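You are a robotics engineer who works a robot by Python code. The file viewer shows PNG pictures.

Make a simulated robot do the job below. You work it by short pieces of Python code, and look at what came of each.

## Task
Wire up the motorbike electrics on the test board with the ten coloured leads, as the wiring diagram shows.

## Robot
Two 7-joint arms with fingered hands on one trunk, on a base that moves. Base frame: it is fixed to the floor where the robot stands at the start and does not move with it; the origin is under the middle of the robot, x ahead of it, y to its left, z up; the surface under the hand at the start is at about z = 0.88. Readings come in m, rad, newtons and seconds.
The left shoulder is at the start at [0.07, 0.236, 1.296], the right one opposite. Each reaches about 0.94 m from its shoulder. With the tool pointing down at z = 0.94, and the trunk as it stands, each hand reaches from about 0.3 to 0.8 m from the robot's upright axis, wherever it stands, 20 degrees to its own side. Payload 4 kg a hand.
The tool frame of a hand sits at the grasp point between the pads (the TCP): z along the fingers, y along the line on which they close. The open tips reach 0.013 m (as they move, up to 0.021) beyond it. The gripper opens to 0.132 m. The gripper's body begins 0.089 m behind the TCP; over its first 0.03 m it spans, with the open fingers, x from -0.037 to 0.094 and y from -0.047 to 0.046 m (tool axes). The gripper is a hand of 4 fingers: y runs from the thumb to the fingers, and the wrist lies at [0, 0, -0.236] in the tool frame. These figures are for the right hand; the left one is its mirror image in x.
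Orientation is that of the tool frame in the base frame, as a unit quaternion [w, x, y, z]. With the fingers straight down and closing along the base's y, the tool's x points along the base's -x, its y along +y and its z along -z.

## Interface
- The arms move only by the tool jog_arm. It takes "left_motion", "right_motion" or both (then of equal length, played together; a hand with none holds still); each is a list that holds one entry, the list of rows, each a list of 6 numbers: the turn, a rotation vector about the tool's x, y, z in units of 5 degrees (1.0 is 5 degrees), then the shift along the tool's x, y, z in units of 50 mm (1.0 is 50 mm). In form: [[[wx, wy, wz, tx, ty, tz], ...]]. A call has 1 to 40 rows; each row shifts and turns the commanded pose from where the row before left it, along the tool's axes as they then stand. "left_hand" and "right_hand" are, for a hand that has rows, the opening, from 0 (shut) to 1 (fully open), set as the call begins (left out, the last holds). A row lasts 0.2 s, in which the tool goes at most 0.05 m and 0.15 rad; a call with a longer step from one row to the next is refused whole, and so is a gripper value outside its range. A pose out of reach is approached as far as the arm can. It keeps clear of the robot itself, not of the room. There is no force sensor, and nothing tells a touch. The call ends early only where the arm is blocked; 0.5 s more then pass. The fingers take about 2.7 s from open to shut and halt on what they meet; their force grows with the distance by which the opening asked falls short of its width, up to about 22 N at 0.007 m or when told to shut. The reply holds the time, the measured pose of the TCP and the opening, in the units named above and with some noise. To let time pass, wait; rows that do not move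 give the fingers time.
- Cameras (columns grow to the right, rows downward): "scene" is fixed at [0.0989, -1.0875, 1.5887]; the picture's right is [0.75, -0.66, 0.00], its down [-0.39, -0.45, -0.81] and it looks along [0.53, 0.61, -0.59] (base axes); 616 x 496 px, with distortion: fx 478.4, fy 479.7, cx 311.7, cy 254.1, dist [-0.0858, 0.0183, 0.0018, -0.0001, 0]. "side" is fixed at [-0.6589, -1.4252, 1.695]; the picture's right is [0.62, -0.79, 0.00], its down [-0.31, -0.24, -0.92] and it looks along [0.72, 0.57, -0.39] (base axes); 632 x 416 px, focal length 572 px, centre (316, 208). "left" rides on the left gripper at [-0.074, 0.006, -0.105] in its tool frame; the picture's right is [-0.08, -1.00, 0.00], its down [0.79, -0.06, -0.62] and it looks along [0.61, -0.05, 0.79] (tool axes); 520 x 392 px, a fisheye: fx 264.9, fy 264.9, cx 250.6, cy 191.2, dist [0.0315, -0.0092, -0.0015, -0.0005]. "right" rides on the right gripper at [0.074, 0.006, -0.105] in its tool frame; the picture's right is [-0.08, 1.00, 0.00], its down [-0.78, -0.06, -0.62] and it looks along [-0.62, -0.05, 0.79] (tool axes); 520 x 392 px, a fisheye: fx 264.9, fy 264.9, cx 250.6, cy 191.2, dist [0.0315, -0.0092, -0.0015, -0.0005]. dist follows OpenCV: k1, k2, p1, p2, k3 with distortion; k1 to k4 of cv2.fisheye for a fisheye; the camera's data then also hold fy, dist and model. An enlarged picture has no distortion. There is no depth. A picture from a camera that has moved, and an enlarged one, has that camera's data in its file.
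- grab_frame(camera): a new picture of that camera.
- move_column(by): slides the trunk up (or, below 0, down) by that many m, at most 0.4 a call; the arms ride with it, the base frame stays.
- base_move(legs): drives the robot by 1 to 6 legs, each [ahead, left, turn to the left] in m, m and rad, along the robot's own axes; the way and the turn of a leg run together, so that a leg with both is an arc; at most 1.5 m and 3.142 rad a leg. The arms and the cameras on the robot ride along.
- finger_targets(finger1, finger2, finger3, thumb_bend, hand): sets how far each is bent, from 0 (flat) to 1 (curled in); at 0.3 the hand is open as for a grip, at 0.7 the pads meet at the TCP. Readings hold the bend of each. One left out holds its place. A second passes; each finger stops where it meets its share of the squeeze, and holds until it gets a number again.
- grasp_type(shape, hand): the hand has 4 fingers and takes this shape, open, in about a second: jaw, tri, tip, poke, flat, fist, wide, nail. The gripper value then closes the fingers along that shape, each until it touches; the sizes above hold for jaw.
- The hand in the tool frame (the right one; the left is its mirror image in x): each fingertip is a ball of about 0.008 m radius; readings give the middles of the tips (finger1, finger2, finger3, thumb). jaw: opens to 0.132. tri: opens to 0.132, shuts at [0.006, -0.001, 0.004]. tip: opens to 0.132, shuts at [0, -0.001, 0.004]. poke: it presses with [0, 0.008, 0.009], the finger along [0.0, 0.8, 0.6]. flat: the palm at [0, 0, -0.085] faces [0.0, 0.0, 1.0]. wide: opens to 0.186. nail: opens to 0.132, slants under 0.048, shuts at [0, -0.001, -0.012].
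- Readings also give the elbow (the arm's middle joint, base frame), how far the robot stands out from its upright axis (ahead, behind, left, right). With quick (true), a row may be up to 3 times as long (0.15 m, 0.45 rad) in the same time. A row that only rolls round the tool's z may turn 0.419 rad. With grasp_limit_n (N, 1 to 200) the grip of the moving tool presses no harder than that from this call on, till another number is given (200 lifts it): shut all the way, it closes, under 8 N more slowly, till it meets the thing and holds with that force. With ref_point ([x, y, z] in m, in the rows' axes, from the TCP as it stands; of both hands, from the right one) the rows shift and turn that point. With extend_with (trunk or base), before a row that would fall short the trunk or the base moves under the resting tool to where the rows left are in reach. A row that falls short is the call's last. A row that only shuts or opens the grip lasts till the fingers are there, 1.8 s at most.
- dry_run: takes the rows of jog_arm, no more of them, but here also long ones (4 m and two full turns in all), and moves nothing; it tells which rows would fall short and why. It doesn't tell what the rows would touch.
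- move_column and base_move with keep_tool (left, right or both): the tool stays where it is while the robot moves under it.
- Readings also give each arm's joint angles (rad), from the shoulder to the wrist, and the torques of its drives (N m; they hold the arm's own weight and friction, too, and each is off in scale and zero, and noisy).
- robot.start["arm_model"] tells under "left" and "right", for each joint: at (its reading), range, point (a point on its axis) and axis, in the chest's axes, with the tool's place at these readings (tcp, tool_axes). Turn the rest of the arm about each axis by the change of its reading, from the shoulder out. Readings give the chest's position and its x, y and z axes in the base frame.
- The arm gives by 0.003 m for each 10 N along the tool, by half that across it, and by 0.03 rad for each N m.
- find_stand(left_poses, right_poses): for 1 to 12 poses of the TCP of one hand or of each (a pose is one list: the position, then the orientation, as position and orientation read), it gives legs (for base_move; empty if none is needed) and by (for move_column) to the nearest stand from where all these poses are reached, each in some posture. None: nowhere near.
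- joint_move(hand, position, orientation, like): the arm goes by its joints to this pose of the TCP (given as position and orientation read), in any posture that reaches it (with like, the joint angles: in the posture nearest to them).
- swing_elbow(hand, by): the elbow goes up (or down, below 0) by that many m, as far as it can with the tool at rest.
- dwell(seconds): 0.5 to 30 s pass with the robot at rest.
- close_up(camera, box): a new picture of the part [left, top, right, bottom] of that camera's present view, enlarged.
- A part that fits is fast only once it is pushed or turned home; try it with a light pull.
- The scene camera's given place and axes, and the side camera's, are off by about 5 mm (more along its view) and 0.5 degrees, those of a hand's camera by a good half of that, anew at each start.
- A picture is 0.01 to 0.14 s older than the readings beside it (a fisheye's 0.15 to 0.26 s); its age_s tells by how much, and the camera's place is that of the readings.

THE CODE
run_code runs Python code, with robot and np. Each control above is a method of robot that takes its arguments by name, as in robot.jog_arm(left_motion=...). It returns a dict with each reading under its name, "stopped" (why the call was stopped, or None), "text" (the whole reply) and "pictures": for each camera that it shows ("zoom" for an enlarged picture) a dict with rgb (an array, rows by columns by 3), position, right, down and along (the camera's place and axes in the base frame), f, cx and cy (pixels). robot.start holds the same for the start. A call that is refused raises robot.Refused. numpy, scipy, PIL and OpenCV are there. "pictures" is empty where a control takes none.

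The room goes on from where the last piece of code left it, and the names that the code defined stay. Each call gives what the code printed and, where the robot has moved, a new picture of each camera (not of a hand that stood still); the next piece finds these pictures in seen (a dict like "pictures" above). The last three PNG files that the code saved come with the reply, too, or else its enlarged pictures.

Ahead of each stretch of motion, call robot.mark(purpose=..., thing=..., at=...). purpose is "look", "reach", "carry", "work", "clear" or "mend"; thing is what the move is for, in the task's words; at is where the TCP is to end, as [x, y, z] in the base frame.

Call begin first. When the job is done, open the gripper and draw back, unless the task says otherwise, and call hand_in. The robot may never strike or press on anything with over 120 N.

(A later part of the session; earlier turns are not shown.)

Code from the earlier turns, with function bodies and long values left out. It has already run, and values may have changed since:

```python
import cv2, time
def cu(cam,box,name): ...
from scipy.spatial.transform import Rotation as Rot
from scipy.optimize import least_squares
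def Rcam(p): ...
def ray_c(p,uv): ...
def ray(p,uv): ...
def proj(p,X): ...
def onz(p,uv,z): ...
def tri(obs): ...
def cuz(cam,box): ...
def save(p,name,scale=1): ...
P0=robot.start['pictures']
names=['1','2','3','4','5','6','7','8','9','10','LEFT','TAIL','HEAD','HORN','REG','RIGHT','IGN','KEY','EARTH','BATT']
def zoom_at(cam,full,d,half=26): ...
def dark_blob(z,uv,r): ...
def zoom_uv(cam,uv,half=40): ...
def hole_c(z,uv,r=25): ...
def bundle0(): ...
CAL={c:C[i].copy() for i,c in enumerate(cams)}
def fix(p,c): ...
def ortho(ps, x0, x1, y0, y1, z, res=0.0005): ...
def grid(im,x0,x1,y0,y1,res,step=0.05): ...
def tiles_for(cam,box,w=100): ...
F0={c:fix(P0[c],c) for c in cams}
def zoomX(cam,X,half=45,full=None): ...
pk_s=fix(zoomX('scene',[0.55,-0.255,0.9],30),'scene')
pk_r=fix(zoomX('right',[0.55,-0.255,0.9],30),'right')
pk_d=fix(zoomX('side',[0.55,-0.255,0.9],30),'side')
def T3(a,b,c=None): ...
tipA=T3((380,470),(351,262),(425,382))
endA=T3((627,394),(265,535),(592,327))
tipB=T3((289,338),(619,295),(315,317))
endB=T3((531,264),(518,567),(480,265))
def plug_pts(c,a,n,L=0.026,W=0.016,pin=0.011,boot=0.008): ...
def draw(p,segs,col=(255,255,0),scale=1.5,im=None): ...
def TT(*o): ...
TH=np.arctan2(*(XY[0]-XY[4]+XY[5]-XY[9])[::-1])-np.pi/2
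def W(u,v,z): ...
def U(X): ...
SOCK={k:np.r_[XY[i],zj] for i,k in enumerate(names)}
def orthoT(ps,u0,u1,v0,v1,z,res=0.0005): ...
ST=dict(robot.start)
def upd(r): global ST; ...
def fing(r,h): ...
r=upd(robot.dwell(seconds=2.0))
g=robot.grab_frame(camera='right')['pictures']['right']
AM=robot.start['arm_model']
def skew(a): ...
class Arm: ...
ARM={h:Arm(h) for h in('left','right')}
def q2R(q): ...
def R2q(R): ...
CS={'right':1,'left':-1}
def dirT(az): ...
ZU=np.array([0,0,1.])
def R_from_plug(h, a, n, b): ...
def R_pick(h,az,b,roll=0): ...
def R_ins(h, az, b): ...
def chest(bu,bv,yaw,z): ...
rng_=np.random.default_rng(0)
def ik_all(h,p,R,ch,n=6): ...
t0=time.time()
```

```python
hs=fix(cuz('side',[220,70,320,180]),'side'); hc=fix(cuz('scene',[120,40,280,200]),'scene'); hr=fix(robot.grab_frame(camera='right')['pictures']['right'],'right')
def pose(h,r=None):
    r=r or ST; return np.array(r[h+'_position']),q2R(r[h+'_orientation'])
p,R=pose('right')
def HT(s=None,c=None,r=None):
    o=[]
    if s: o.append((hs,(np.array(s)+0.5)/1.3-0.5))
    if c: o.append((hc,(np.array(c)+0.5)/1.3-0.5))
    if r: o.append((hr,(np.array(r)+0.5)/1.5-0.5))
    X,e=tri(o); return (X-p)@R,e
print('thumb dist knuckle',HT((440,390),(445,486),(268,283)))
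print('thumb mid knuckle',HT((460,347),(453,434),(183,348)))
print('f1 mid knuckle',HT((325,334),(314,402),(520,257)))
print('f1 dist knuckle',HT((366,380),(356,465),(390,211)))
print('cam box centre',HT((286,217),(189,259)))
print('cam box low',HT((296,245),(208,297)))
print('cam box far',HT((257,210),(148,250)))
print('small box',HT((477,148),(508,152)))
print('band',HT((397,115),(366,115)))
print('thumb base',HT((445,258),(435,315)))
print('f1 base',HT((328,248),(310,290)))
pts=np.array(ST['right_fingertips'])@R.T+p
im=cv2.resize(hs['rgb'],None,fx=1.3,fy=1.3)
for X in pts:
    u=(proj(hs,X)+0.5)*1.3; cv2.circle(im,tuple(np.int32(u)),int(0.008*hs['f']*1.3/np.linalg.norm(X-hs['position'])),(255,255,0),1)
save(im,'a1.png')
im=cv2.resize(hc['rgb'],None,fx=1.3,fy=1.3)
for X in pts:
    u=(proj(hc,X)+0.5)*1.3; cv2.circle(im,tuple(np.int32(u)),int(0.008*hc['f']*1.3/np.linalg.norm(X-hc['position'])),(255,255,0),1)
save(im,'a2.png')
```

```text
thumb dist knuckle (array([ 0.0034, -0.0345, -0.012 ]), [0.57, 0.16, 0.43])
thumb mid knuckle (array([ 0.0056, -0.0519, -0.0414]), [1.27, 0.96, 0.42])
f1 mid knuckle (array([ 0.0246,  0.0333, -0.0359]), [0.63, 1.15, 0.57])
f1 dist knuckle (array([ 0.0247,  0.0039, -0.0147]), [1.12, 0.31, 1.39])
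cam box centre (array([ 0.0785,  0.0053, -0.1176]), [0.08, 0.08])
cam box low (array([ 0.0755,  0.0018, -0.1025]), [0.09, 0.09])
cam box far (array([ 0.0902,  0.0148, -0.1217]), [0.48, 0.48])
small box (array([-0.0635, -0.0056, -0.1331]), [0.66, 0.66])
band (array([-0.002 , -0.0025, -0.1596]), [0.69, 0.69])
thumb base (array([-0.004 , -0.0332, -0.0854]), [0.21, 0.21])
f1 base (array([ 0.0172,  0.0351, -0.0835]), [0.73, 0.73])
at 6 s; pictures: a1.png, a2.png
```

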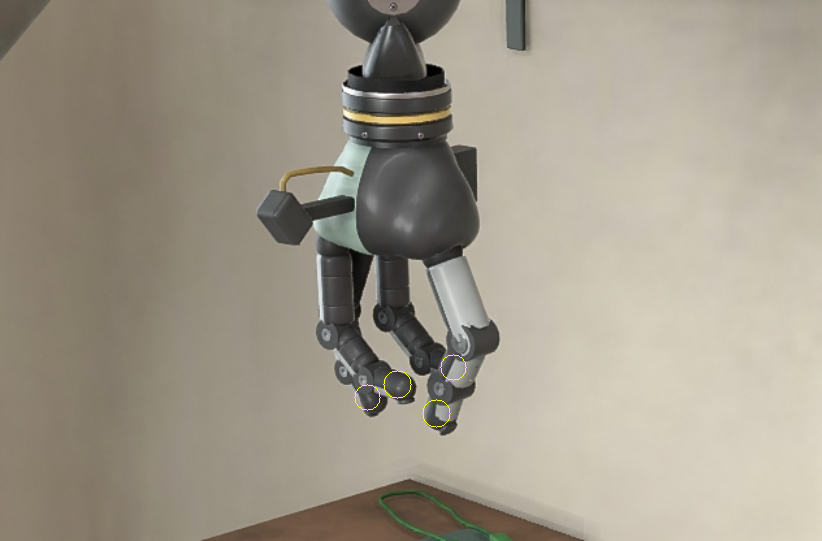

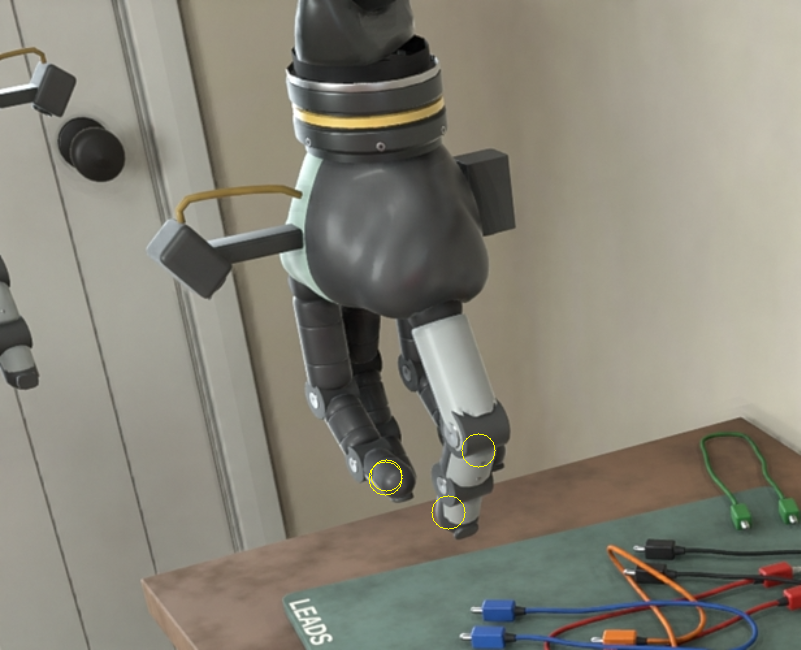

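```python
PZ=0.0045  # pinch point along tool z
def hand_spheres(h,yt=0.0185):
    S=[];
    def cap(a,b,r,n=4,r2=None):
        for t in np.linspace(0,1,n): S.append(np.r_[np.array(a)*(1-t)+np.array(b)*t,r*(1-t)+(r2 or r)*t])
    for sg in (-1,1):
        tip=(0,sg*yt-0.001,0.0045); k1=(0,sg*(yt+0.009),-0.0115); k2=(0,sg*(yt*0.6+0.036),-0.040); b=(0,sg*0.034,-0.085)
        cap(tip,k1,0.0085,3,0.011); cap(k1,k2,0.011,4,0.0125); cap(k2,b,0.0125,4,0.012)
    for x in (-0.023,0.023): cap((x,0.100,-0.0098),(x,0.036,-0.085),0.0085,8,0.012)
    for x in (-0.018,0.018):
        for y in (-0.025,0.025): cap((x,y,-0.107),(x*0.6,y*0.5,-0.135),0.023,2)
    cap((0,0,-0.15),(0,0,-0.18),0.035,2); S.append([0,0,-0.236,0.05])
    cap((0.04,0.006,-0.112),(0.07,0.006,-0.114),0.007,3); S.append([0.082,0.006,-0.115,0.018]); S.append([-0.047,0,-0.12,0.017])
    S=np.array(S,float); S[:,0]*=CS[h]; return S
HS={h:hand_spheres(h) for h in CS}
def d_box(P,lo,hi): 
    d=np.maximum(np.array(lo)-P,P-np.array(hi)); return np.linalg.norm(np.maximum(d,0),axis=1)+np.minimum(d.max(axis=1),0)
def d_cyl(P,c,r,z0,z1):
    d=np.c_[np.hypot(P[:,0]-c[0],P[:,1]-c[1])-r,np.maximum(z0-P[:,2],P[:,2]-z1)]; return np.linalg.norm(np.maximum(d,0),axis=1)+np.minimum(d.max(axis=1),0)
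SU={k:U(v) for k,v in SOCK.items()}
def d_static(P):   # P in table axes
    D=[d_box(P,(0.51,-0.905,0.0),(1.085,0.365,0.878)),d_box(P,(0.545,-0.89,0.8),(0.855,-0.385,0.889)),
       d_box(P,(0.556,-0.447,0.8),(0.628,-0.388,0.972)),d_box(P,(0.565,-0.727,0.8),(0.668,-0.538,0.9115)),
       d_cyl(P,(0.812,-0.431),0.024,0.8,0.955),d_cyl(P,(0.812,-0.839),0.024,0.8,0.955),
       d_box(P,(0.79,-0.545,0.8),(0.835,-0.475,0.93)),d_box(P,(0.79,-0.65,0.8),(0.85,-0.555,0.985)),
       d_cyl(P,(0.81,-0.688),0.032,0.8,0.912),d_box(P,(0.785,-0.795,0.8),(0.84,-0.735,0.915)),
       d_cyl(P,(0.597,-0.845),0.017,0.8,0.925),d_box(P,(0.625,-0.865,0.8),(0.695,-0.825,0.922)),
       d_cyl(P,(0.668,-0.42),0.006,0.8,0.912),1.085-P[:,0],d_box(P,(0.865,-1.0,1.40),(1.1,0.5,2.2)),d_box(P,(1.04,0.2,1.27),(1.1,0.24,1.42)),d_box(P,(1.04,-0.78,1.27),(1.1,-0.72,1.42))]
    # leaning diagram: from (u .865,z .88) to (1.026,1.142), v -0.835..-0.417
    n=np.array([-0.852,0,0.524]); t=np.array([0.524,0,0.852]); Q=P-np.array([0.865,0,0.88]); Q=np.c_[Q@n,P[:,1],Q@t]
    D.append(d_box(Q,(-0.2,-0.84,-0.05),(0.003,-0.412,0.31)))
    for k in names[10:]: D.append(d_box(P,SU[k]-[0.0105,0.0105,0.1],SU[k]+[0.0105,0.0105,0]))
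    return np.min(D,axis=0)
def d_plug(P,k): return np.minimum(d_cyl(P,SU[k],0.0085,0.8,0.9115+0.022),d_cyl(P,SU[k],0.004,0.8,0.9115+0.034))
def d_cable(P,k): return d_cyl(P,SU[k],0.002,0.8,0.9115+0.065)
AZS=np.arange(-100,101,10); GH=0.014
def ins_tables(b):
    T={}
    for h in CS:
        for k in names:
            for az in AZS:
                R=R_ins(h,az,b); p=SOCK[k]+ZU*GH-R[:,2]*PZ
                P=U(HS[h][:,:3]@R.T+p); r=HS[h][:,3]
                far=np.linalg.norm(HS[h][:,:3],axis=1)>0.025
                st=(d_static(P)-r)[far].min()
                cam=U(p+ZU*0.012+R@np.array([0.074*CS[h],0.006,-0.105])); L=np.linspace(cam,SU[k],30)[:-3]
                T[h,k,az]=(st,np.array([(d_plug(P,j)-r).min() for j in names]),np.array([(d_cable(P,j)-r).min() for j in names]),np.array([d_plug(L,j).min() for j in names]),d_static(L[:-3]).min())
    return T
TB={b:ins_tables(b) for b in (30,35)}
IDX={k:i for i,k in enumerate(names)}
def score(b,h,k,az,done):
    st,pl,cb,vw,vs=TB[b][h,k,az]; ii=[IDX[j] for j in done]
    pl=pl[ii].min() if ii else 1; cb=cb[ii].min() if ii else 1; vw=min(vw[ii].min() if ii else 1,vs)
    return min(st+0.004,pl,cb+0.008,vw+0.004,0.012)-abs(az)*1e-5,(st,pl,cb,vw)
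LEADS={'green':('EARTH','1'),'brown':('TAIL','2'),'purple':('3','HORN'),'orange':('LEFT','4'),'yellow':('5','IGN'),'pink':('6','REG'),'red':('BATT','7'),'blue':('8','RIGHT'),'white':('HEAD','9'),'black':('10','KEY')}
AZR={'left':[a for a in AZS if -80<=a<=40],'right':[a for a in AZS if -40<=a<=80]}
def best_lead(b,c,done):
    L,Rr=LEADS[c]; out=[]
    for first in ('left','right'):
        dl=done+([Rr] if first=='right' else []); dr=done+([L] if first=='left' else [])
        sl=max((score(b,'left',L,a,dl)[0],a) for a in AZR['left']); sr=max((score(b,'right',Rr,a,dr)[0],a) for a in AZR['right'])
        out.append((min(sl[0],sr[0]),sl[0]+sr[0],first,sl,sr))
    return max(out)
PRE={'purple':['pink'],'white':['purple'],'yellow':['white'],'brown':['white'],'orange':['blue'],'black':['orange'],'red':['black']}
from functools import lru_cache
def plan(b):
    @lru_cache(None)
    def f(S):
        if len(S)==10: return (0.0,())
        done=[s for c in S for s in LEADS[c]]; o=[]
        for c in LEADS:
            if c in S or any(p not in S for p in PRE.get(c,[])): continue
            r=best_lead(b,c,done); cost=sum((0.012-x[0])**2 for x in r[3:5])*1e6; n=f(frozenset(S|{c})); o.append((cost+n[0],((c,r[2],round(r[3][0]*1000,1),int(r[3][1]),round(r[4][0]*1000,1),int(r[4][1])),)+n[1]))
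        return min(o)
    return f(frozenset())
for b in (30,35):
    c,o=plan(b); print(b,c)
    for x in o: print('  ',x,LEADS[x[0]])
```

```text
30 316.6604515505908
   ('blue', 'right', np.float64(11.9), 10, np.float64(12.0), 0) ('8', 'RIGHT')
   ('orange', 'right', np.float64(11.8), 20, np.float64(11.6), -40) ('LEFT', '4')
   ('black', 'left', np.float64(12.0), 0, np.float64(11.8), 20) ('10', 'KEY')
   ('red', 'right', np.float64(5.1), 40, np.float64(9.0), 70) ('BATT', '7')
   ('pink', 'right', np.float64(11.4), -60, np.float64(12.0), 0) ('6', 'REG')
   ('purple', 'right', np.float64(5.3), -30, np.float64(12.0), 0) ('3', 'HORN')
   ('white', 'right', np.float64(11.8), -20, np.float64(9.0), 70) ('HEAD', '9')
   ('yellow', 'left', np.float64(6.4), 40, np.float64(6.5), 70) ('5', 'IGN')
   ('brown', 'right', np.float64(11.3), -70, np.float64(6.5), -40) ('TAIL', '2')
   ('green', 'right', np.float64(3.1), 40, np.float64(6.4), -40) ('EARTH', '1')
35 432.2038806449105
   ('blue', 'right', np.float64(11.8), -20, np.float64(12.0), 0) ('8', 'RIGHT')
   ('orange', 'right', np.float64(11.8), 20, np.float64(11.4), 60) ('LEFT', '4')
   ('black', 'left', np.float64(12.0), 0, np.float64(11.9), 10) ('10', 'KEY')
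   ('red', 'right', np.float64(7.6), 40, np.float64(8.8), 70) ('BATT', '7')
   ('green', 'left', np.float64(5.7), 40, np.float64(11.4), 60) ('EARTH', '1')
   ('pink', 'right', np.float64(11.4), -60, np.float64(12.0), 0) ('6', 'REG')
   ('purple', 'right', np.float64(4.7), -30, np.float64(12.0), 0) ('3', 'HORN')
   ('white', 'right', np.float64(4.4), -20, np.float64(8.8), 70) ('HEAD', '9')
   ('brown', 'right', np.float64(9.9), -20, np.float64(0.3), 80) ('TAIL', '2')
   ('yellow', 'left', np.float64(4.6), 40, np.float64(5.3), 70) ('5', 'IGN')
at 6 s; pictures: none, as the robot has not moved
```

```python
bs=fix(cuz('scene',[0,370,200,496]),'scene'); save(bs,'a1.png')
bl=cuz('left',[170,40,350,220]); save(bl,'a2.png')
r=robot.dry_run(right_motion=[[[0,0,6,0,0,0],[0,0,0,2,0,0]]]); print(r.keys()); print(r['text'])
r=robot.dry_run(right_motion=[[[0,0,0,-14,0,0]]]); print(r['text'])
X=W(0.71,0.125,0.895)
r=robot.find_stand(right_poses=[list(X)+R2q(R_pick('right',150,35,5))]); print(r['text'])
```

```text
dict_keys(['stopped', 'text', 'every row is in reach', 'right fingertips at the last pose, as now bent (base frame)', 'pictures'])
every row is in reach
right fingertips at the last pose, as now bent (base frame): [[0.345, -0.33, 1.238], [0.388, -0.303, 1.216], [0.385, -0.353, 1.238], [0.362, -0.348, 1.217]]
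right hand would fall short: row 1 (row 1: joint 2, 5 at its end (1 is at the shoulder); short by 0.587 m and 0.0 rad; no clear posture reaches the last pose from here; it does with the base 0.45 m ahead and 0.0 to the left and the trunk moved by 0.15; with extend_with the robot looks for a place from which the rows are in reach)
right fingertips at the last pose, as now bent (base frame): [[1.139, -0.394, 1.238], [1.162, -0.349, 1.216], [1.185, -0.394, 1.238], [1.162, -0.401, 1.217]]
legs: [[0.225, 0.075, 0.0], [0.0, 0.0, 0.262]]
by: -0.1
at 6 s; pictures: scene, side, a1.png, a2.png
```

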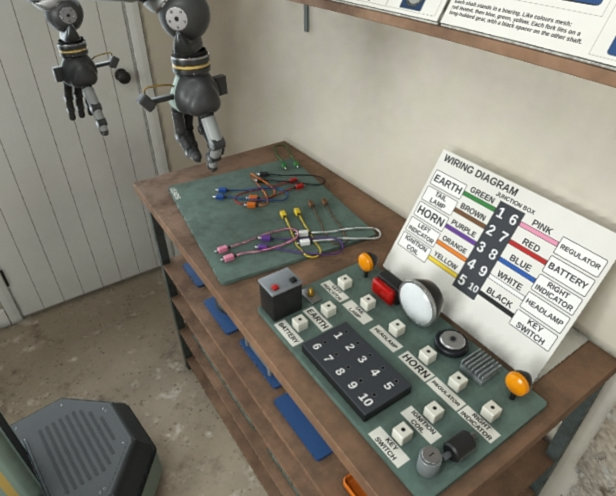

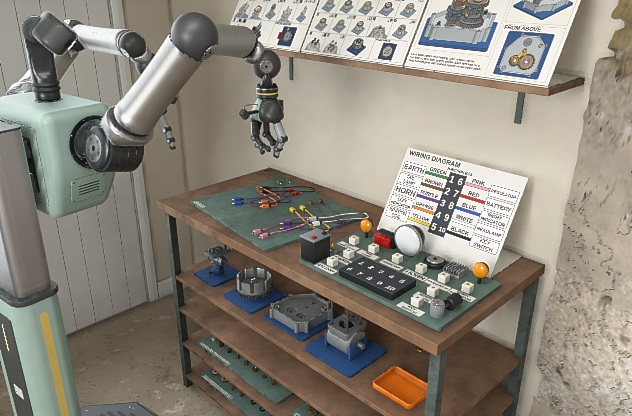

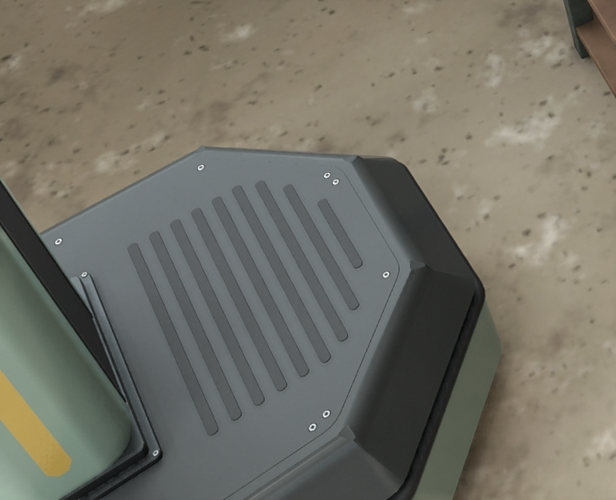

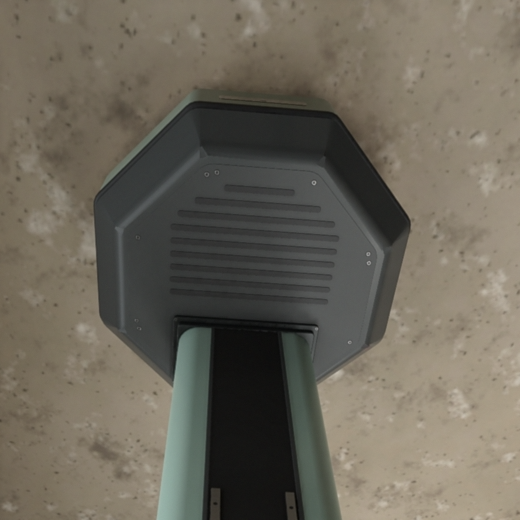

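```python
for a,b in [((398,160),(195,100)),((484,290),(335,110)),((500,365),(327,97))]: print(tri([(bs,a),(bl,b)]))
print(onz(bl,[(95,200),(410,222),(100,322),(385,340)],0.24))
from scipy.spatial import ConvexHull
PL=dict(L=0.022,W=0.013,r=0.0015,pin=0.0105,rp=0.0023,boot=0.0085)
def plug_R(a,n):
    a=np.array(a,float)/np.linalg.norm(a); n=np.array(n,float); n=n-a*(n@a); n/=np.linalg.norm(n); return np.c_[a,np.cross(n,a),n]   # x: pin, z: face normal
def camc(p,X): return (np.array(X)-p['position'])@Rcam(p)
SG=np.array([[i,j,k] for i in(-1,1) for j in(-1,1) for k in(-1,1)],float)
def body_corners(pl): return SG*np.array([pl['L']/2-pl['r'],pl['W']/2-pl['r'],pl['W']/2-pl['r']])
def sil_samples(p,c,R,pl,step=3.0):
    V=body_corners(pl); uv=proj(p,V@R.T+c); hull=ConvexHull(uv).vertices; ctr=uv.mean(0); out=[]
    n=len(hull)
    for i in range(n):
        a,b=hull[i],hull[(i+1)%n]; e=uv[b]-uv[a]; l=np.linalg.norm(e)
        if l<2: continue
        nr=np.array([e[1],-e[0]])/l
        if nr@(uv[a]-ctr)<0: nr=-nr
        for t in np.linspace(0.04,0.96,max(2,int(l/step))): out.append(np.r_[V[a]*(1-t)+V[b]*t,nr])
    return np.array(out)
def sil_pts(p,c,R,S,pl,fac=1.0):
    X=S[:,:3]@R.T+c; z=camc(p,X)[:,2]; uv=proj(p,X)
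    # local scale along the normal
    d=np.linalg.norm(X-p['position'],axis=1); r0=ray(p,uv); r1=ray(p,uv+S[:,3:5]); ang=np.linalg.norm(r1-r0,axis=1)
    return uv+S[:,3:5]*(pl['r']/d/ang)[:,None]
def capsule_mask(p,A,B,ra,rb=None,m=None,val=1):
    H,W_=p['rgb'].shape[:2]
    if m is None: m=np.zeros((H,W_),np.uint8)
    rb=ra if rb is None else rb
    for t in np.linspace(0,1,12):
        X=np.array(A)*(1-t)+np.array(B)*t; z=camc(p,X)[2]
        if z<0.01: continue
        u=proj(p,X)
        if np.abs(u).max()>5000: continue
        cv2.circle(m,tuple(np.int32(np.round(u*8))),int(8*(ra*(1-t)+rb*t)*p['f']/z),val,-1,cv2.LINE_8,3)
    return m
def pin_boot_mask(p,c,R,pl,grow=0.0):
    a=R[:,0]; m=capsule_mask(p,c+a*pl['L']/2,c+a*(pl['L']/2+pl['pin']-0.002),pl['rp']+grow)
    return capsule_mask(p,c-a*(pl['L']/2),c-a*(pl['L']/2+pl['boot']),0.0036+grow,0.0026+grow,m)
def fg_prob(p,c,R,pl,occ,band):
    H,W_=p['rgb'].shape[:2]; S=sil_samples(p,c,R,pl); uv=sil_pts(p,c,R,S,pl)
    m=np.zeros((H,W_),np.uint8); cv2.fillConvexPoly(m,cv2.convexHull(np.int32(np.round(uv))),1)
    din=cv2.distanceTransform(m,cv2.DIST_L2,3); dout=cv2.distanceTransform(1-m,cv2.DIST_L2,3)
    pb=pin_boot_mask(p,c,R,pl,0.0007)
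    fg=(din>min(band,0.5*din.max()))&(pb==0)&(occ==0); bg=(dout>band)&(dout<band+max(12,0.8*din.max()))
    if fg.sum()<20: fg=din>0.5*din.max()
    lab=cv2.cvtColor(cv2.GaussianBlur(p['rgb'],(0,0),0.7),cv2.COLOR_RGB2LAB).astype(np.float32)*np.array([0.45,1,1],np.float32)
    def km(x,k):
        x=x[::max(1,len(x)//1500)]; cv2.setRNGSeed(1)
        _,l,C=cv2.kmeans(x,min(k,len(x)),None,(3,15,0.5),2,cv2.KMEANS_PP_CENTERS); return C,np.bincount(l.ravel(),minlength=len(C))/len(l)
    Cf,wf=km(lab[fg],4); Cb,wb=km(lab[bg],7)
    main=np.median(lab[fg],axis=0); 
    ch=np.linalg.norm(main[1:]-128)
    if ch>15: keep=((Cf[:,1:]-128)@(main[1:]-128)/ch>0.55*ch)
    else: keep=(np.linalg.norm(Cf[:,1:]-main[1:],axis=1)<7)&(wf>0.06)
    Cf=Cf[keep] if keep.any() else main[None]
    db=np.linalg.norm(Cb[:,None]-Cf[None],axis=2).min(1); Cb=Cb[db>min(7,0.5*db.max())]
    df=np.min([np.linalg.norm(lab-k,axis=2) for k in Cf],axis=0); dbb=np.min([np.linalg.norm(lab-k,axis=2) for k in Cb],axis=0)
    return (dbb/(df+dbb+1e-6)).astype(np.float32),pb
def fit_plug(views,c,R,pl=None,occs=None,free='all',bands=(0.004,0.002,0.001,0.0006),prior=None,size=False,pts=()):
    pl=dict(pl or PL); c=np.array(c,float); R=np.array(R); c0,R0=c.copy(),R.copy()
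    occs=occs or [np.zeros(v['rgb'].shape[:2],np.uint8) for v in views]
    for bi,bm in enumerate(bands):
        D=[]
        for p,occ in zip(views,occs):
            pxm=p['f']/camc(p,c)[2]; band=max(3,bm*pxm)
            Pf,pb=fg_prob(p,c,R,pl,occ,max(2.0,0.6*band)); S=sil_samples(p,c,R,pl); uv=sil_pts(p,c,R,S,pl); H,W_=Pf.shape
            ds=np.arange(-band-5,band+5.01,0.5); pp=(uv[:,None]+S[:,None,3:5]*ds[None,:,None]).astype(np.float32)
            prof=cv2.remap(Pf,pp[...,0],pp[...,1],cv2.INTER_LINEAR,borderMode=cv2.BORDER_REPLICATE); prof=np.clip((prof-0.25)*2,0,1)
            k=np.r_[np.ones(8),0,-np.ones(8)]/8; sc=np.array([np.correlate(x,k,'same') for x in prof]); sc[:,:10]=-1; sc[:,-10:]=-1
            j=np.argmax(sc-0.15*(ds/band)**2,axis=1); q=sc[np.arange(len(j)),j]
            off=np.array([ds[a-6]-0.25+0.5*prof[i,a-6:a+7].sum() if 6<=a<len(ds)-6 else ds[a] for i,a in enumerate(j)]); off=np.where(q>0.75,off,ds[j])
            tg=uv+S[:,3:5]*off[:,None]; ii=np.int32(np.round(tg+S[:,3:5]*2)); ok=(q>0.45)&(ii[:,0]>2)&(ii[:,0]<W_-2)&(ii[:,1]>2)&(ii[:,1]<H-2)
            ii[:,0]=ii[:,0].clip(0,W_-1); ii[:,1]=ii[:,1].clip(0,H-1); ok&=(pb[ii[:,1],ii[:,0]]==0)&(occ[ii[:,1],ii[:,0]]==0)
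            D.append((p,S[ok],tg[ok],pxm,ok.mean()))
        def un(x):
            q=dict(pl)
            if size: q['L']+=x[6]*1e-3; q['W']+=x[7]*1e-3
            return c+x[:3]*1e-3,Rot.from_rotvec(x[3:6]*0.05).as_matrix()@R,q
        def res(x,raw=False):
            c1,R1,q=un(x); r=[]
            for p,S,tg,pxm,_ in D:
                if len(S)<2: continue
                S1=S.copy(); S1[:,:3]*=body_corners(q)[-1]/body_corners(pl)[-1]
                e=((sil_pts(p,c1,R1,S1,q)-tg)*S[:,3:5]).sum(1); r.append(e/(1 if raw else max(0.7,0.25*bm*pxm*(bi<len(bands)-1))))
            if raw: return r
            r=[np.sign(e)*np.sqrt(np.log1p(e*e))*0.6 for e in r]
            for p,uv_,loc in pts: r.append((proj(p,c1+R1@np.array(loc))-uv_)/1.5)
            if prior is not None: r.append(prior(c1,R1))
            r.append((c1-c0)/0.02); r.append(Rot.from_matrix(R1@R0.T).as_rotvec()/0.6)
            return np.concatenate(r)
        s=least_squares(res,np.zeros(8 if size else 6),max_nfev=25,diff_step=None,x_scale=1.0)
        e=res(s.x,True); c,R,pl=un(s.x)
    try: sd=np.sqrt(np.diag(np.linalg.inv(s.jac.T@s.jac)))
    except: sd=np.full(6,np.nan)
    return dict(c=c,R=R,pl=pl,D=D,med=[round(float(np.median(np.abs(x))),2) for x in e],cov=[round(float(d[4]),2) for d in D],sd=np.r_[sd[:3],np.degrees(sd[3:6]*0.05)])
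def flat_prior(z=None,sz=0.0005,sa=0.03):
    def f(c,R): 
        r=[R[2,0]/sa,R[2,1]/sa]
        if z is not None: r.append((c[2]-z)/sz)
        return np.array(r)
    return f
def plug_view(p,c,R,pl=None,D=None,size=300,span=0.035,extra=()):
    pl=pl or PL; u0=proj(p,c); pxm=p['f']/camc(p,c)[2]; sc=size/(2*span*pxm)
    M=np.array([[sc,0,size/2-sc*u0[0]],[0,sc,size/2-sc*u0[1]]]); im=cv2.warpAffine(p['rgb'],M,(size,size),flags=cv2.INTER_CUBIC)
    tf=lambda u: np.int32(np.round((np.array(u).reshape(-1,2)@M[:,:2].T+M[:,2])*16))
    S=sil_samples(p,c,R,pl); cv2.polylines(im,[cv2.convexHull(tf(sil_pts(p,c,R,S,pl)))],True,(255,255,0),1,cv2.LINE_AA,4)
    a=R[:,0]
    for X in (c+a*(pl['L']/2+pl['pin']),c-a*(pl['L']/2+pl['boot'])): cv2.circle(im,tuple(tf(proj(p,X))[0]),40,(255,0,255),1,cv2.LINE_AA,4)
    dv=p['position']-c
    for ax in range(3):
        sg=np.sign(dv@R[:,ax]); o=[i for i in range(3) if i!=ax]; hs_=np.array([pl['L'],pl['W'],pl['W']])/2; Q=[]
        for i,j in((-1,-1),(-1,1),(1,1),(1,-1)):
            v=np.zeros(3); v[ax]=sg*hs_[ax]; v[o[0]]=i*(hs_[o[0]]-pl['r']); v[o[1]]=j*(hs_[o[1]]-pl['r']); Q.append(c+R@v)
        for u in tf(proj(p,Q)): cv2.circle(im,tuple(u),16,(0,255,255),-1,cv2.LINE_AA,4)
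    for X,col in extra: cv2.drawMarker(im,tuple(tf(proj(p,X))[0]//16),col,cv2.MARKER_CROSS,11,1)
    return im
def azof(R): a=U(R[:,0]); return np.degrees(np.arctan2(a[1],a[0]))
for t,e in ((tipA,endA),(tipB,endB)):
    a=t[0]-e[0]; a[2]=0; a/=np.linalg.norm(a); c=t[0]-a*0.0215
    f=fit_plug([pk_s,pk_r,pk_d],c,plug_R(a,ZU),size=True); print(U(f['c']),azof(f['R']),f['pl'],f['med'],f['cov'],f['sd'],(t[0]-f['c'])@f['R'],(e[0]-f['c'])@f['R'])
save(np.hstack([plug_view(p,f['c'],f['R'],f['pl'],size=350,span=0.026) for p in (pk_s,pk_r,pk_d)]),'a1.png')
```

```text
(array([0.2683, 0.1003, 0.19  ]), [0.53, 0.53])
(array([ 0.2696, -0.115 ,  0.1767]), [1.74, 1.74])
(array([ 0.2596, -0.1195,  0.0363]), [0.63, 0.63])
[[ 0.1233  0.2492  0.24  ]
 [ 0.1273 -0.253   0.24  ]
 [-0.0908  0.2509  0.24  ]
 [-0.0874 -0.2607  0.24  ]]
[ 0.5793 -0.1927  0.8919] 175.46458172815406 {'L': np.float64(0.02379328938822943), 'W': np.float64(0.012692128143079929), 'r': 0.0015, 'pin': 0.0105, 'rp': 0.0023, 'boot': 0.0085} [0.15, 0.07, 0.27] [0.82, 0.81, 0.81] [0.0641 0.0412 0.0591 0.5737 0.5479 0.4335] [ 0.0206 -0.0006 -0.0001] [-0.0207  0.0003 -0.0001]
[ 0.5825 -0.1526  0.8918] 175.84326686835874 {'L': np.float64(0.023797623008958428), 'W': np.float64(0.012642403296514884), 'r': 0.0015, 'pin': 0.0105, 'rp': 0.0023, 'boot': 0.0085} [0.12, 0.07, 0.2] [0.8, 0.83, 0.8] [0.0668 0.047  0.063  0.6402 0.5809 0.4885] [ 0.0208 -0.0006  0.0001] [-0.0208  0.0003  0.0002]
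at 6 s; pictures: a1.png
```

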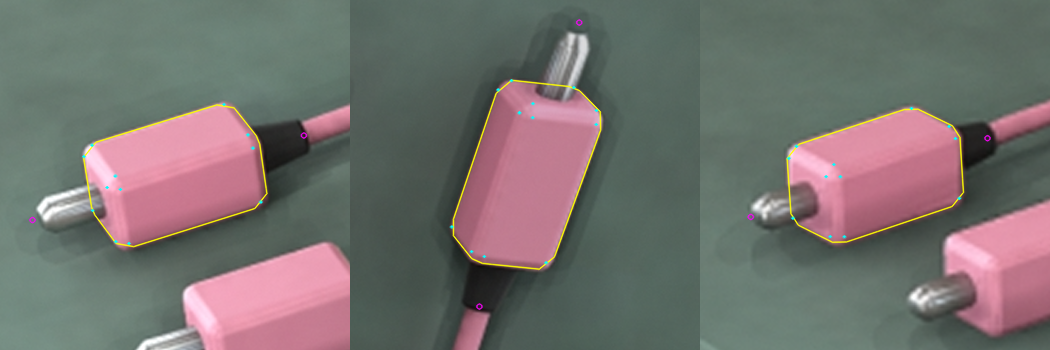

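```python
for rr in (0.001,0.002,0.0025):
    f=fit_plug([pk_s,pk_r,pk_d],f['c'],f['R'],pl=dict(PL,L=0.024,r=rr),size=True); print(rr,f['pl']['L'],f['pl']['W'],f['med'])
PL=dict(L=0.024,W=0.013,r=0.002,pin=0.009,rp=0.0023,boot=0.009)
G0={'blue':[(0.713,0.126,150),(0.692,0.093,150)],'orange':[(0.770,0.034,147),(0.745,0.001,147)],'black':[(0.866,0.144,147),(0.842,0.113,147)],'red':[(0.922,0.056,5),(0.918,0.014,5)],'green':[(0.952,0.159,-108),(0.989,0.147,-108)],
 'pink':[(0.584,-0.148,176),(0.581,-0.188,176)],'purple':[(0.697,-0.167,143),(0.671,-0.198,143)],'white':[(0.788,-0.202,160),(0.771,-0.238,160)],'yellow':[(0.792,-0.094,75),(0.832,-0.104,75)],'brown':[(0.886,-0.092,73),(0.925,-0.104,73)]}
MP={}; tiles=[]
for col,g in G0.items():
    MP[col]=[]
    Xm=W((g[0][0]+g[1][0])/2,(g[0][1]+g[1][1])/2,0.892)
    vs=[fix(zoomX(c,Xm,32),c) for c in ('scene','side')]
    for u,v,az in g:
        c=W(u,v,0.888); d=c-F0['scene']['position']; c=c+d*(0.004/d[2])
        f=fit_plug(vs,c,plug_R(dirT(az),ZU),prior=flat_prior(0.892,0.001)); MP[col].append((f['c'],f['R']))
        print(col,U(f['c']),round(azof(f['R']),1),f['med'],f['cov'])
        tiles.append(plug_view(vs[0],f['c'],f['R'],size=200,span=0.028))
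save(np.vstack([np.hstack(tiles[i*5:i*5+5]) for i in range(4)]),'a1.png')
```

```text
0.001 0.023538731272323535 0.012379386268303354 [0.16, 0.08, 0.18]
0.002 0.024042611967807125 0.012849220082648537 [0.19, 0.06, 0.46]
0.0025 0.024027389127604187 0.013055365916512999 [0.2, 0.07, 0.31]
blue [0.7118 0.1195 0.8919] 142.8 [0.25, 0.14] [0.79, 0.42]
blue [0.6878 0.0864 0.8927] 142.9 [0.4, 0.32] [0.76, 0.43]
orange [0.7655 0.0267 0.8921] 142.3 [0.29, 0.09] [0.62, 0.42]
orange [ 0.7416 -0.0061  0.8926] 144.8 [0.47, 0.49] [0.79, 0.72]
black [0.8634 0.1396 0.8906] 141.4 [0.24, 0.52] [0.44, 0.5]
black [0.8339 0.1023 0.8912] 147.8 [0.5, 1.34] [0.52, 0.46]
red [0.9156 0.0489 0.892 ] -2.8 [0.15, 0.39] [0.76, 0.72]
red [0.9126 0.009  0.8918] -3.1 [0.6, 0.6] [0.83, 0.78]
green [0.9467 0.1515 0.8914] -111.3 [0.37, 0.55] [0.82, 0.84]
green [0.9844 0.1374 0.8915] -110.8 [0.46, 0.55] [0.8, 0.84]
pink [ 0.5827 -0.1523  0.8917] 177.3 [0.19, 0.51] [0.8, 0.81]
pink [ 0.5795 -0.1924  0.8918] 174.8 [0.32, 0.12] [0.81, 0.82]
purple [ 0.6949 -0.1721  0.8917] 139.4 [0.29, 0.45] [0.78, 0.77]
purple [ 0.6684 -0.2024  0.8916] 138.2 [0.08, 0.3] [0.49, 0.3]
white [ 0.7852 -0.2072  0.8921] 152.3 [0.24, 0.4] [0.79, 0.78]
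white [ 0.7664 -0.2429  0.8923] 157.8 [0.6, 0.28] [0.79, 0.78]
yellow [ 0.7902 -0.0989  0.8916] 74.0 [0.47, 0.13] [0.78, 0.83]
yellow [ 0.8289 -0.11    0.8918] 72.9 [0.41, 0.39] [0.77, 0.79]
brown [ 0.8831 -0.0979  0.8915] 71.6 [0.4, 0.38] [0.79, 0.83]
brown [ 0.9215 -0.1098  0.8915] 71.0 [0.51, 0.33] [0.78, 0.89]
at 6 s; pictures: a1.png
```

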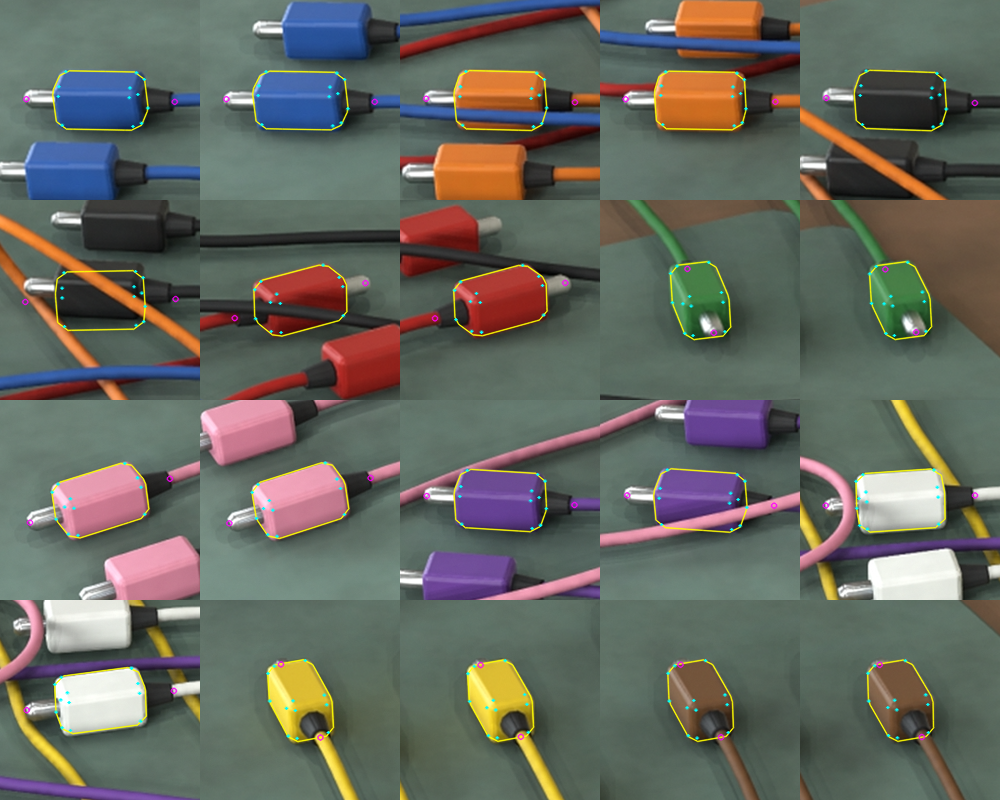

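```python
def arm_spheres(h,q,ch):
    x,R,P,A=ARM[h].fk(q); S=[]
    sh,el,w5,w6=P[1],P[3],P[4],P[5]
    for t in np.linspace(0.3,1,5): S.append(np.r_[sh*(1-t)+el*t,0.06])
    S.append(np.r_[el,0.07])
    for t in np.linspace(0.15,1,6): S.append(np.r_[el*(1-t)+w5*t,0.052-0.008*t])
    S.append(np.r_[w6,0.05]); S=np.array(S); S[:,:3]=S[:,:3]@ch[1].T+ch[0]; return S
def hand_world(h,p,R): S=HS[h].copy(); S[:,:3]=S[:,:3]@R.T+p; return S
def clr_env(S): return (d_static(U(S[:,:3]))-S[:,3]).min()
def clr_pair(A,B): return (np.linalg.norm(A[:,None,:3]-B[None,:,:3],axis=2)-A[:,None,3]-B[None,:,3]).min()
def clr_chest(S,ch):
    P=(S[:,:3]-ch[0])@ch[1]; return (d_box(P,(-0.25,-0.15,-0.9),(0.0,0.15,0.2))-S[:,3]).min(),(d_box(P,(-0.1,-0.16,-0.2),(0.15,0.16,0.15))-S[:,3]).min()
def best_q(h,p,R,ch,n=4):
    o=[]
    for m,q in ik_all(h,p,R,ch,n):
        S=arm_spheres(h,q,ch); ce=clr_env(S); cc=min(clr_chest(S[3:],ch))
        o.append((min(m,(ce-0.01)*8,cc*8+0.1,(q[3]-0.35)*0.7),m,ce,cc,q))
    return max(o,key=lambda t:t[0]) if o else None
def grasp_pose(h,c,az,b=35,roll=5,back=0.004,dz=0.0035):
    R=R_pick(h,az,b,roll); pin=c-dirT(az)*back+ZU*dz
    return pin-R@np.array([0,-0.001,PZ]),R
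c,Rp=MP['blue'][0]; p,R=grasp_pose('right',c,azof(Rp))
t0=time.time(); out=[]
for bv in (-0.25,-0.1,0.05,0.2):
    for yaw in (0,20,40):
        for cz in (1.2,1.3,1.42):
            o=best_q('right',p,R,chest(0.18,bv,yaw,cz),3)
            if o: out.append((round(o[0],2),bv,yaw,cz,np.round(o[1:4],2),np.round(o[4],2)))
for o in sorted(out,key=lambda t:-t[0])[:14]: print(o)
print(time.time()-t0)
```

```text
(np.float64(0.58), 0.2, 40, 1.2, array([0.58, 0.11, 0.29]), array([-0.57,  1.87, -0.06,  1.63, -0.8 ,  1.18,  1.59]))
(np.float64(0.47), 0.05, 40, 1.3, array([0.47, 0.11, 0.27]), array([ 1.21,  1.13, -1.68,  1.39, -1.  ,  0.89,  1.61]))
(np.float64(0.42), -0.1, 40, 1.3, array([0.42, 0.11, 0.23]), array([ 1.18,  0.79, -1.53,  1.15, -1.04,  0.8 ,  1.71]))
(np.float64(0.39), 0.05, 40, 1.42, array([0.39, 0.11, 0.23]), array([ 0.95,  0.87, -1.58,  0.94, -1.07,  0.92,  1.3 ]))
(np.float64(0.39), 0.2, 40, 1.42, array([0.39, 0.11, 0.26]), array([ 0.95,  1.06, -1.8 ,  0.94, -1.08,  1.11,  1.08]))
(np.float64(0.38), 0.05, 20, 1.3, array([0.38, 0.11, 0.2 ]), array([ 1.38,  0.5 , -1.92,  0.97, -1.09,  1.07,  1.5 ]))
(np.float64(0.37), -0.1, 40, 1.2, array([0.37, 0.11, 0.24]), array([ 1.34,  0.9 , -1.5 ,  1.36, -1.1 ,  0.8 ,  1.87]))
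(np.float64(0.36), 0.05, 20, 1.2, array([0.36, 0.11, 0.21]), array([ 1.56,  0.62, -1.88,  1.21, -1.11,  1.06,  1.66]))
(np.float64(0.35), -0.1, 20, 1.2, array([0.41, 0.11, 0.17]), array([ 1.52,  0.23, -1.86,  0.85, -1.05,  1.1 ,  1.78]))
(np.float64(0.34), -0.25, 40, 1.2, array([0.37, 0.11, 0.19]), array([ 1.42,  0.43, -1.6 ,  0.84, -1.1 ,  0.89,  1.85]))
(np.float64(0.33), 0.2, 20, 1.3, array([0.33, 0.11, 0.23]), array([ 1.47,  0.73, -2.15,  1.06, -1.14,  1.19,  1.25]))
(np.float64(0.28), 0.05, 0, 1.2, array([0.3 , 0.11, 0.15]), array([ 1.61, -0.04, -2.27,  0.75, -0.71,  1.48,  1.86]))
(np.float64(0.26), 0.2, 20, 1.2, array([0.26, 0.11, 0.24]), array([ 1.72,  0.83, -2.19,  1.28, -1.2 ,  1.2 ,  1.36]))
(np.float64(0.25), 0.05, 40, 1.2, array([0.25, 0.11, 0.28]), array([ 1.28,  1.24, -1.48,  1.55, -1.22,  0.86,  1.67]))
1.13264799118042
at 6 s; pictures: none, as the robot has not moved
```

```python
print('left wall',U(onz(F0['scene'],[(5,325),(130,290)],0.0)))
from scipy.spatial.transform import Slerp
from scipy.interpolate import PchipInterpolator
CMD={h:pose(h) for h in CS}
def sync(hs=('left','right')):
    for h in hs: CMD[h]=pose(h)
def cur_ch():
    R=np.array(ST['chest axes']).T; u,_,vt=np.linalg.svd(R); return np.array(ST['chest position']),u@vt
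def base_now():
    x,y,th=ST['robot x, y, heading']; u=U([x,y,0]); return u[0],u[1],np.degrees(th-TH)
def leg_between(a,b):
    th0=np.radians(a[2]); d=np.array([b[0]-a[0],b[1]-a[1]]); d=np.array([[np.cos(th0),np.sin(th0)],[-np.sin(th0),np.cos(th0)]])@d; t=np.radians(b[2]-a[2])
    if abs(t)>1e-3:
        V=np.array([[np.sin(t),-(1-np.cos(t))],[1-np.cos(t),np.sin(t)]])/t; d=np.linalg.solve(V,d)
    return [float(d[0]),float(d[1]),float(t)]
def base_to(*tg,**kw):
    a=base_now(); legs=[]
    for b in tg: legs.append(leg_between(a,b)); a=b
    r=upd(robot.base_move(legs=legs,**kw)); sync(); print('base',np.round(base_now(),3),r['stopped'],'t',r['time_s']); return r
robot.mark(purpose='reach',thing='blue lead',at=[float(x) for x in p])
r=upd(robot.grasp_type(shape='tip',hand='right')); r=upd(robot.grasp_type(shape='tip',hand='left'))
r=base_to((0.17,0.05,42))
print(r['text'])
```

```text
left wall [[-0.1074  1.0616  0.    ]
 [ 0.4833  0.9704  0.    ]]
base [ 0.169  0.056 41.527] None t 10.4
time_s: 10.4
left_position: [0.48, 0.3117, 1.1825]
left_orientation: [-0.002, -0.299, 0.954, 0.0]
left_opening: 0.132
left_shape: tip
left_bend: [0.02, 0.3, 0.02, 0.3]
left_fingertips: [[-0.0229, 0.1013, -0.0107], [0.0003, 0.0742, 0.0046], [0.0233, 0.1005, -0.0115], [-0.0005, -0.076, 0.004]]
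left_joint angles: [2.215, 0.401, -1.644, 2.039, -1.461, 0.609, -1.492]
left_joint torques: [17.27, 0.72, 8.68, -2.8, 0.34, -0.21, -0.06]
left_elbow: [0.2595, 0.5062, 1.4924]
right_position: [0.7728, -0.0103, 1.22]
right_orientation: [-0.002, -0.298, 0.954, 0.0]
right_opening: 0.1317
right_shape: tip
right_bend: [0.01, 0.3, 0.01, 0.3]
right_fingertips: [[0.0227, 0.1027, -0.0117], [0.0001, 0.073, 0.0058], [-0.0227, 0.1031, -0.012], [-0.0001, -0.0767, 0.0028]]
right_joint angles: [-0.243, 2.464, 0.367, 1.883, -1.22, 0.801, 0.747]
right_joint torques: [11.7, 7.01, 7.31, -7.11, 0.06, -0.05, 0.04]
right_elbow: [0.5661, -0.2398, 1.5571]
trunk travel left (down, up): [-0.775, 0.165]
robot x, y, heading: [0.1744, 0.035, 0.602]
stands out: [0.519, 0.288, 0.403, 0.529]
chest position: [0.1827, 0.0342, 1.296]
chest axes: [[0.8222, 0.5692, -0.004], [-0.5692, 0.8222, 0.0007], [0.0036, 0.0017, 1.0]]
at 10 s; pictures: scene, right, left, side
```

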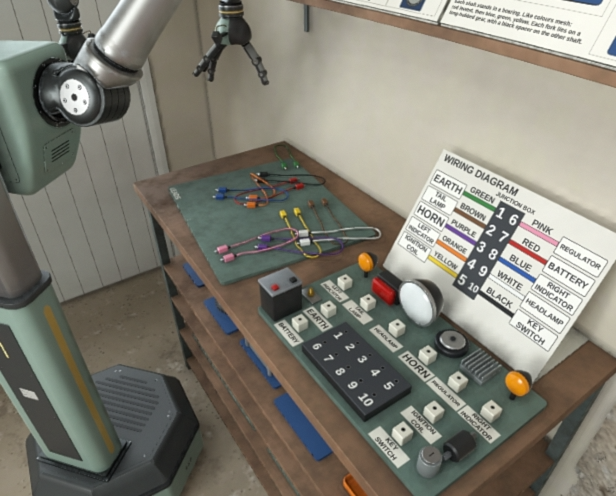

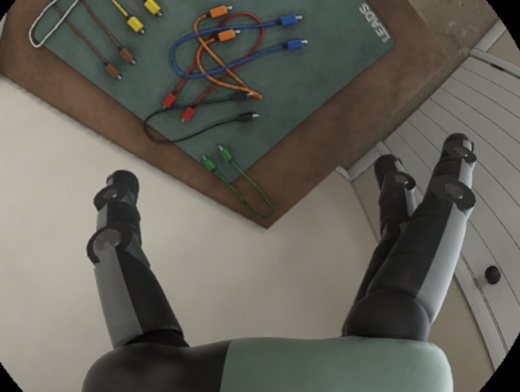

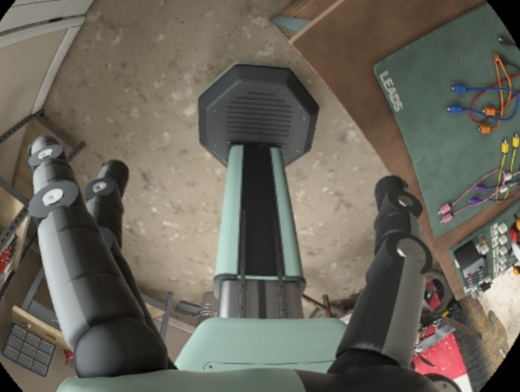

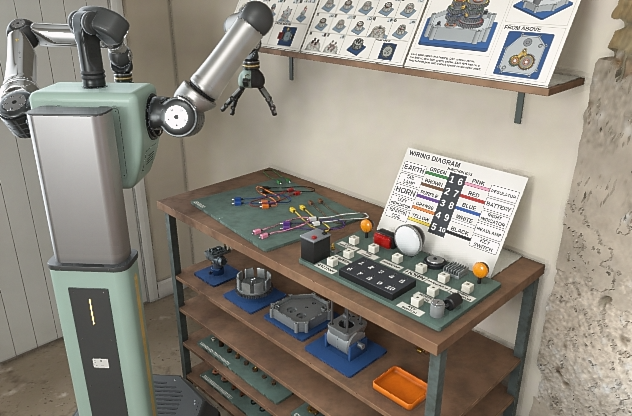

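```python
Rc0=Rcam(P0['right'])
HCAL={'right':np.r_[Rc0.T@CAL['right'][:3],Rc0.T@CAL['right'][3:]],'left':np.zeros(6)}
def fixh(p,h):
    R0=Rcam(p); R=R0@Rot.from_rotvec(HCAL[h][:3]).as_matrix()
    return dict(p,position=p['position']+R0@HCAL[h][3:],right=R[:,0],down=R[:,1],along=R[:,2],raw=(p['position'].copy(),R0),cam=h)
def FX(p,cam):
    if cam in CS: return fixh(p,cam)
    return dict(fix(p,cam),raw=(p['position'].copy(),Rcam(p)),cam=cam)
def full(cam): return FX(robot.grab_frame(camera=cam)['pictures'][cam],cam)
def look(cam,X,half=44,fl=None):
    fl=fl or full(cam); return FX(zoom_uv(cam,proj(fl,X),half),cam)
tiles=[]; KEEP=[]
for cam,cols in (('right',['blue','green','yellow','brown']),('left',['blue','pink','purple','yellow'])):
    fl=full(cam); print(cam,fl['age_s'])
    for col in cols:
        for i,(c,Rp) in enumerate(MP[col]):
            u=proj(fl,c)
            if not(10<u[0]<510 and 10<u[1]<382): continue
            z=look(cam,c,36,fl); f=fit_plug([z],c,Rp,prior=flat_prior(0.8918,0.0003),bands=(0.007,0.004,0.002,0.001,0.0006))
            print(cam,col,i,(U(f['c'])-U(c))*1000,round(azof(f['R']),1),f['med'],f['cov']); tiles.append(plug_view(z,f['c'],f['R'],size=200,span=0.028)); KEEP.append((cam,col,i,z,f))
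while len(tiles)%5: tiles.append(tiles[0]*0)
save(np.vstack([np.hstack(tiles[i*5:i*5+5]) for i in range(len(tiles)//5)]),'a1.png')
```

```text
right 0.246
right blue 0 [-2.8982  2.2728 -0.0484] 143.5 [0.05] [0.79]
right blue 1 [-2.8695  2.7852 -0.8452] 143.5 [0.11] [0.78]
right green 0 [-3.5205  0.852   0.4436] -109.6 [0.12] [0.83]
right green 1 [-3.1552  0.8324  0.2569] -109.4 [0.08] [0.82]
right yellow 1 [-3.1753  0.9407  0.0723] 74.2 [0.12] [0.87]
right brown 0 [-3.2096  0.6692  0.2702] 72.5 [0.1] [0.85]
right brown 1 [-3.2549  0.6187  0.2803] 72.2 [0.11] [0.85]
left 0.202
left blue 0 [-1.4523  6.3895 -0.0524] 143.5 [0.07] [0.31]
left blue 1 [-0.4703  7.1577 -0.8678] 143.6 [0.09] [0.33]
left pink 0 [ -4.214  -17.0095   0.0997] 175.9 [0.48] [0.83]
left pink 1 [-1.8011 -2.2526 -0.0348] 169.6 [0.28] [0.41]
left purple 0 [0.8997 3.5074 0.0965] 130.2 [0.72] [0.31]
left purple 1 [ 0.    -0.     0.168] 138.2 [] [0.0]
left yellow 0 [ 1.4363 -0.6642  0.2129] 73.3 [0.12] [0.29]
at 10 s; pictures: a1.png
```

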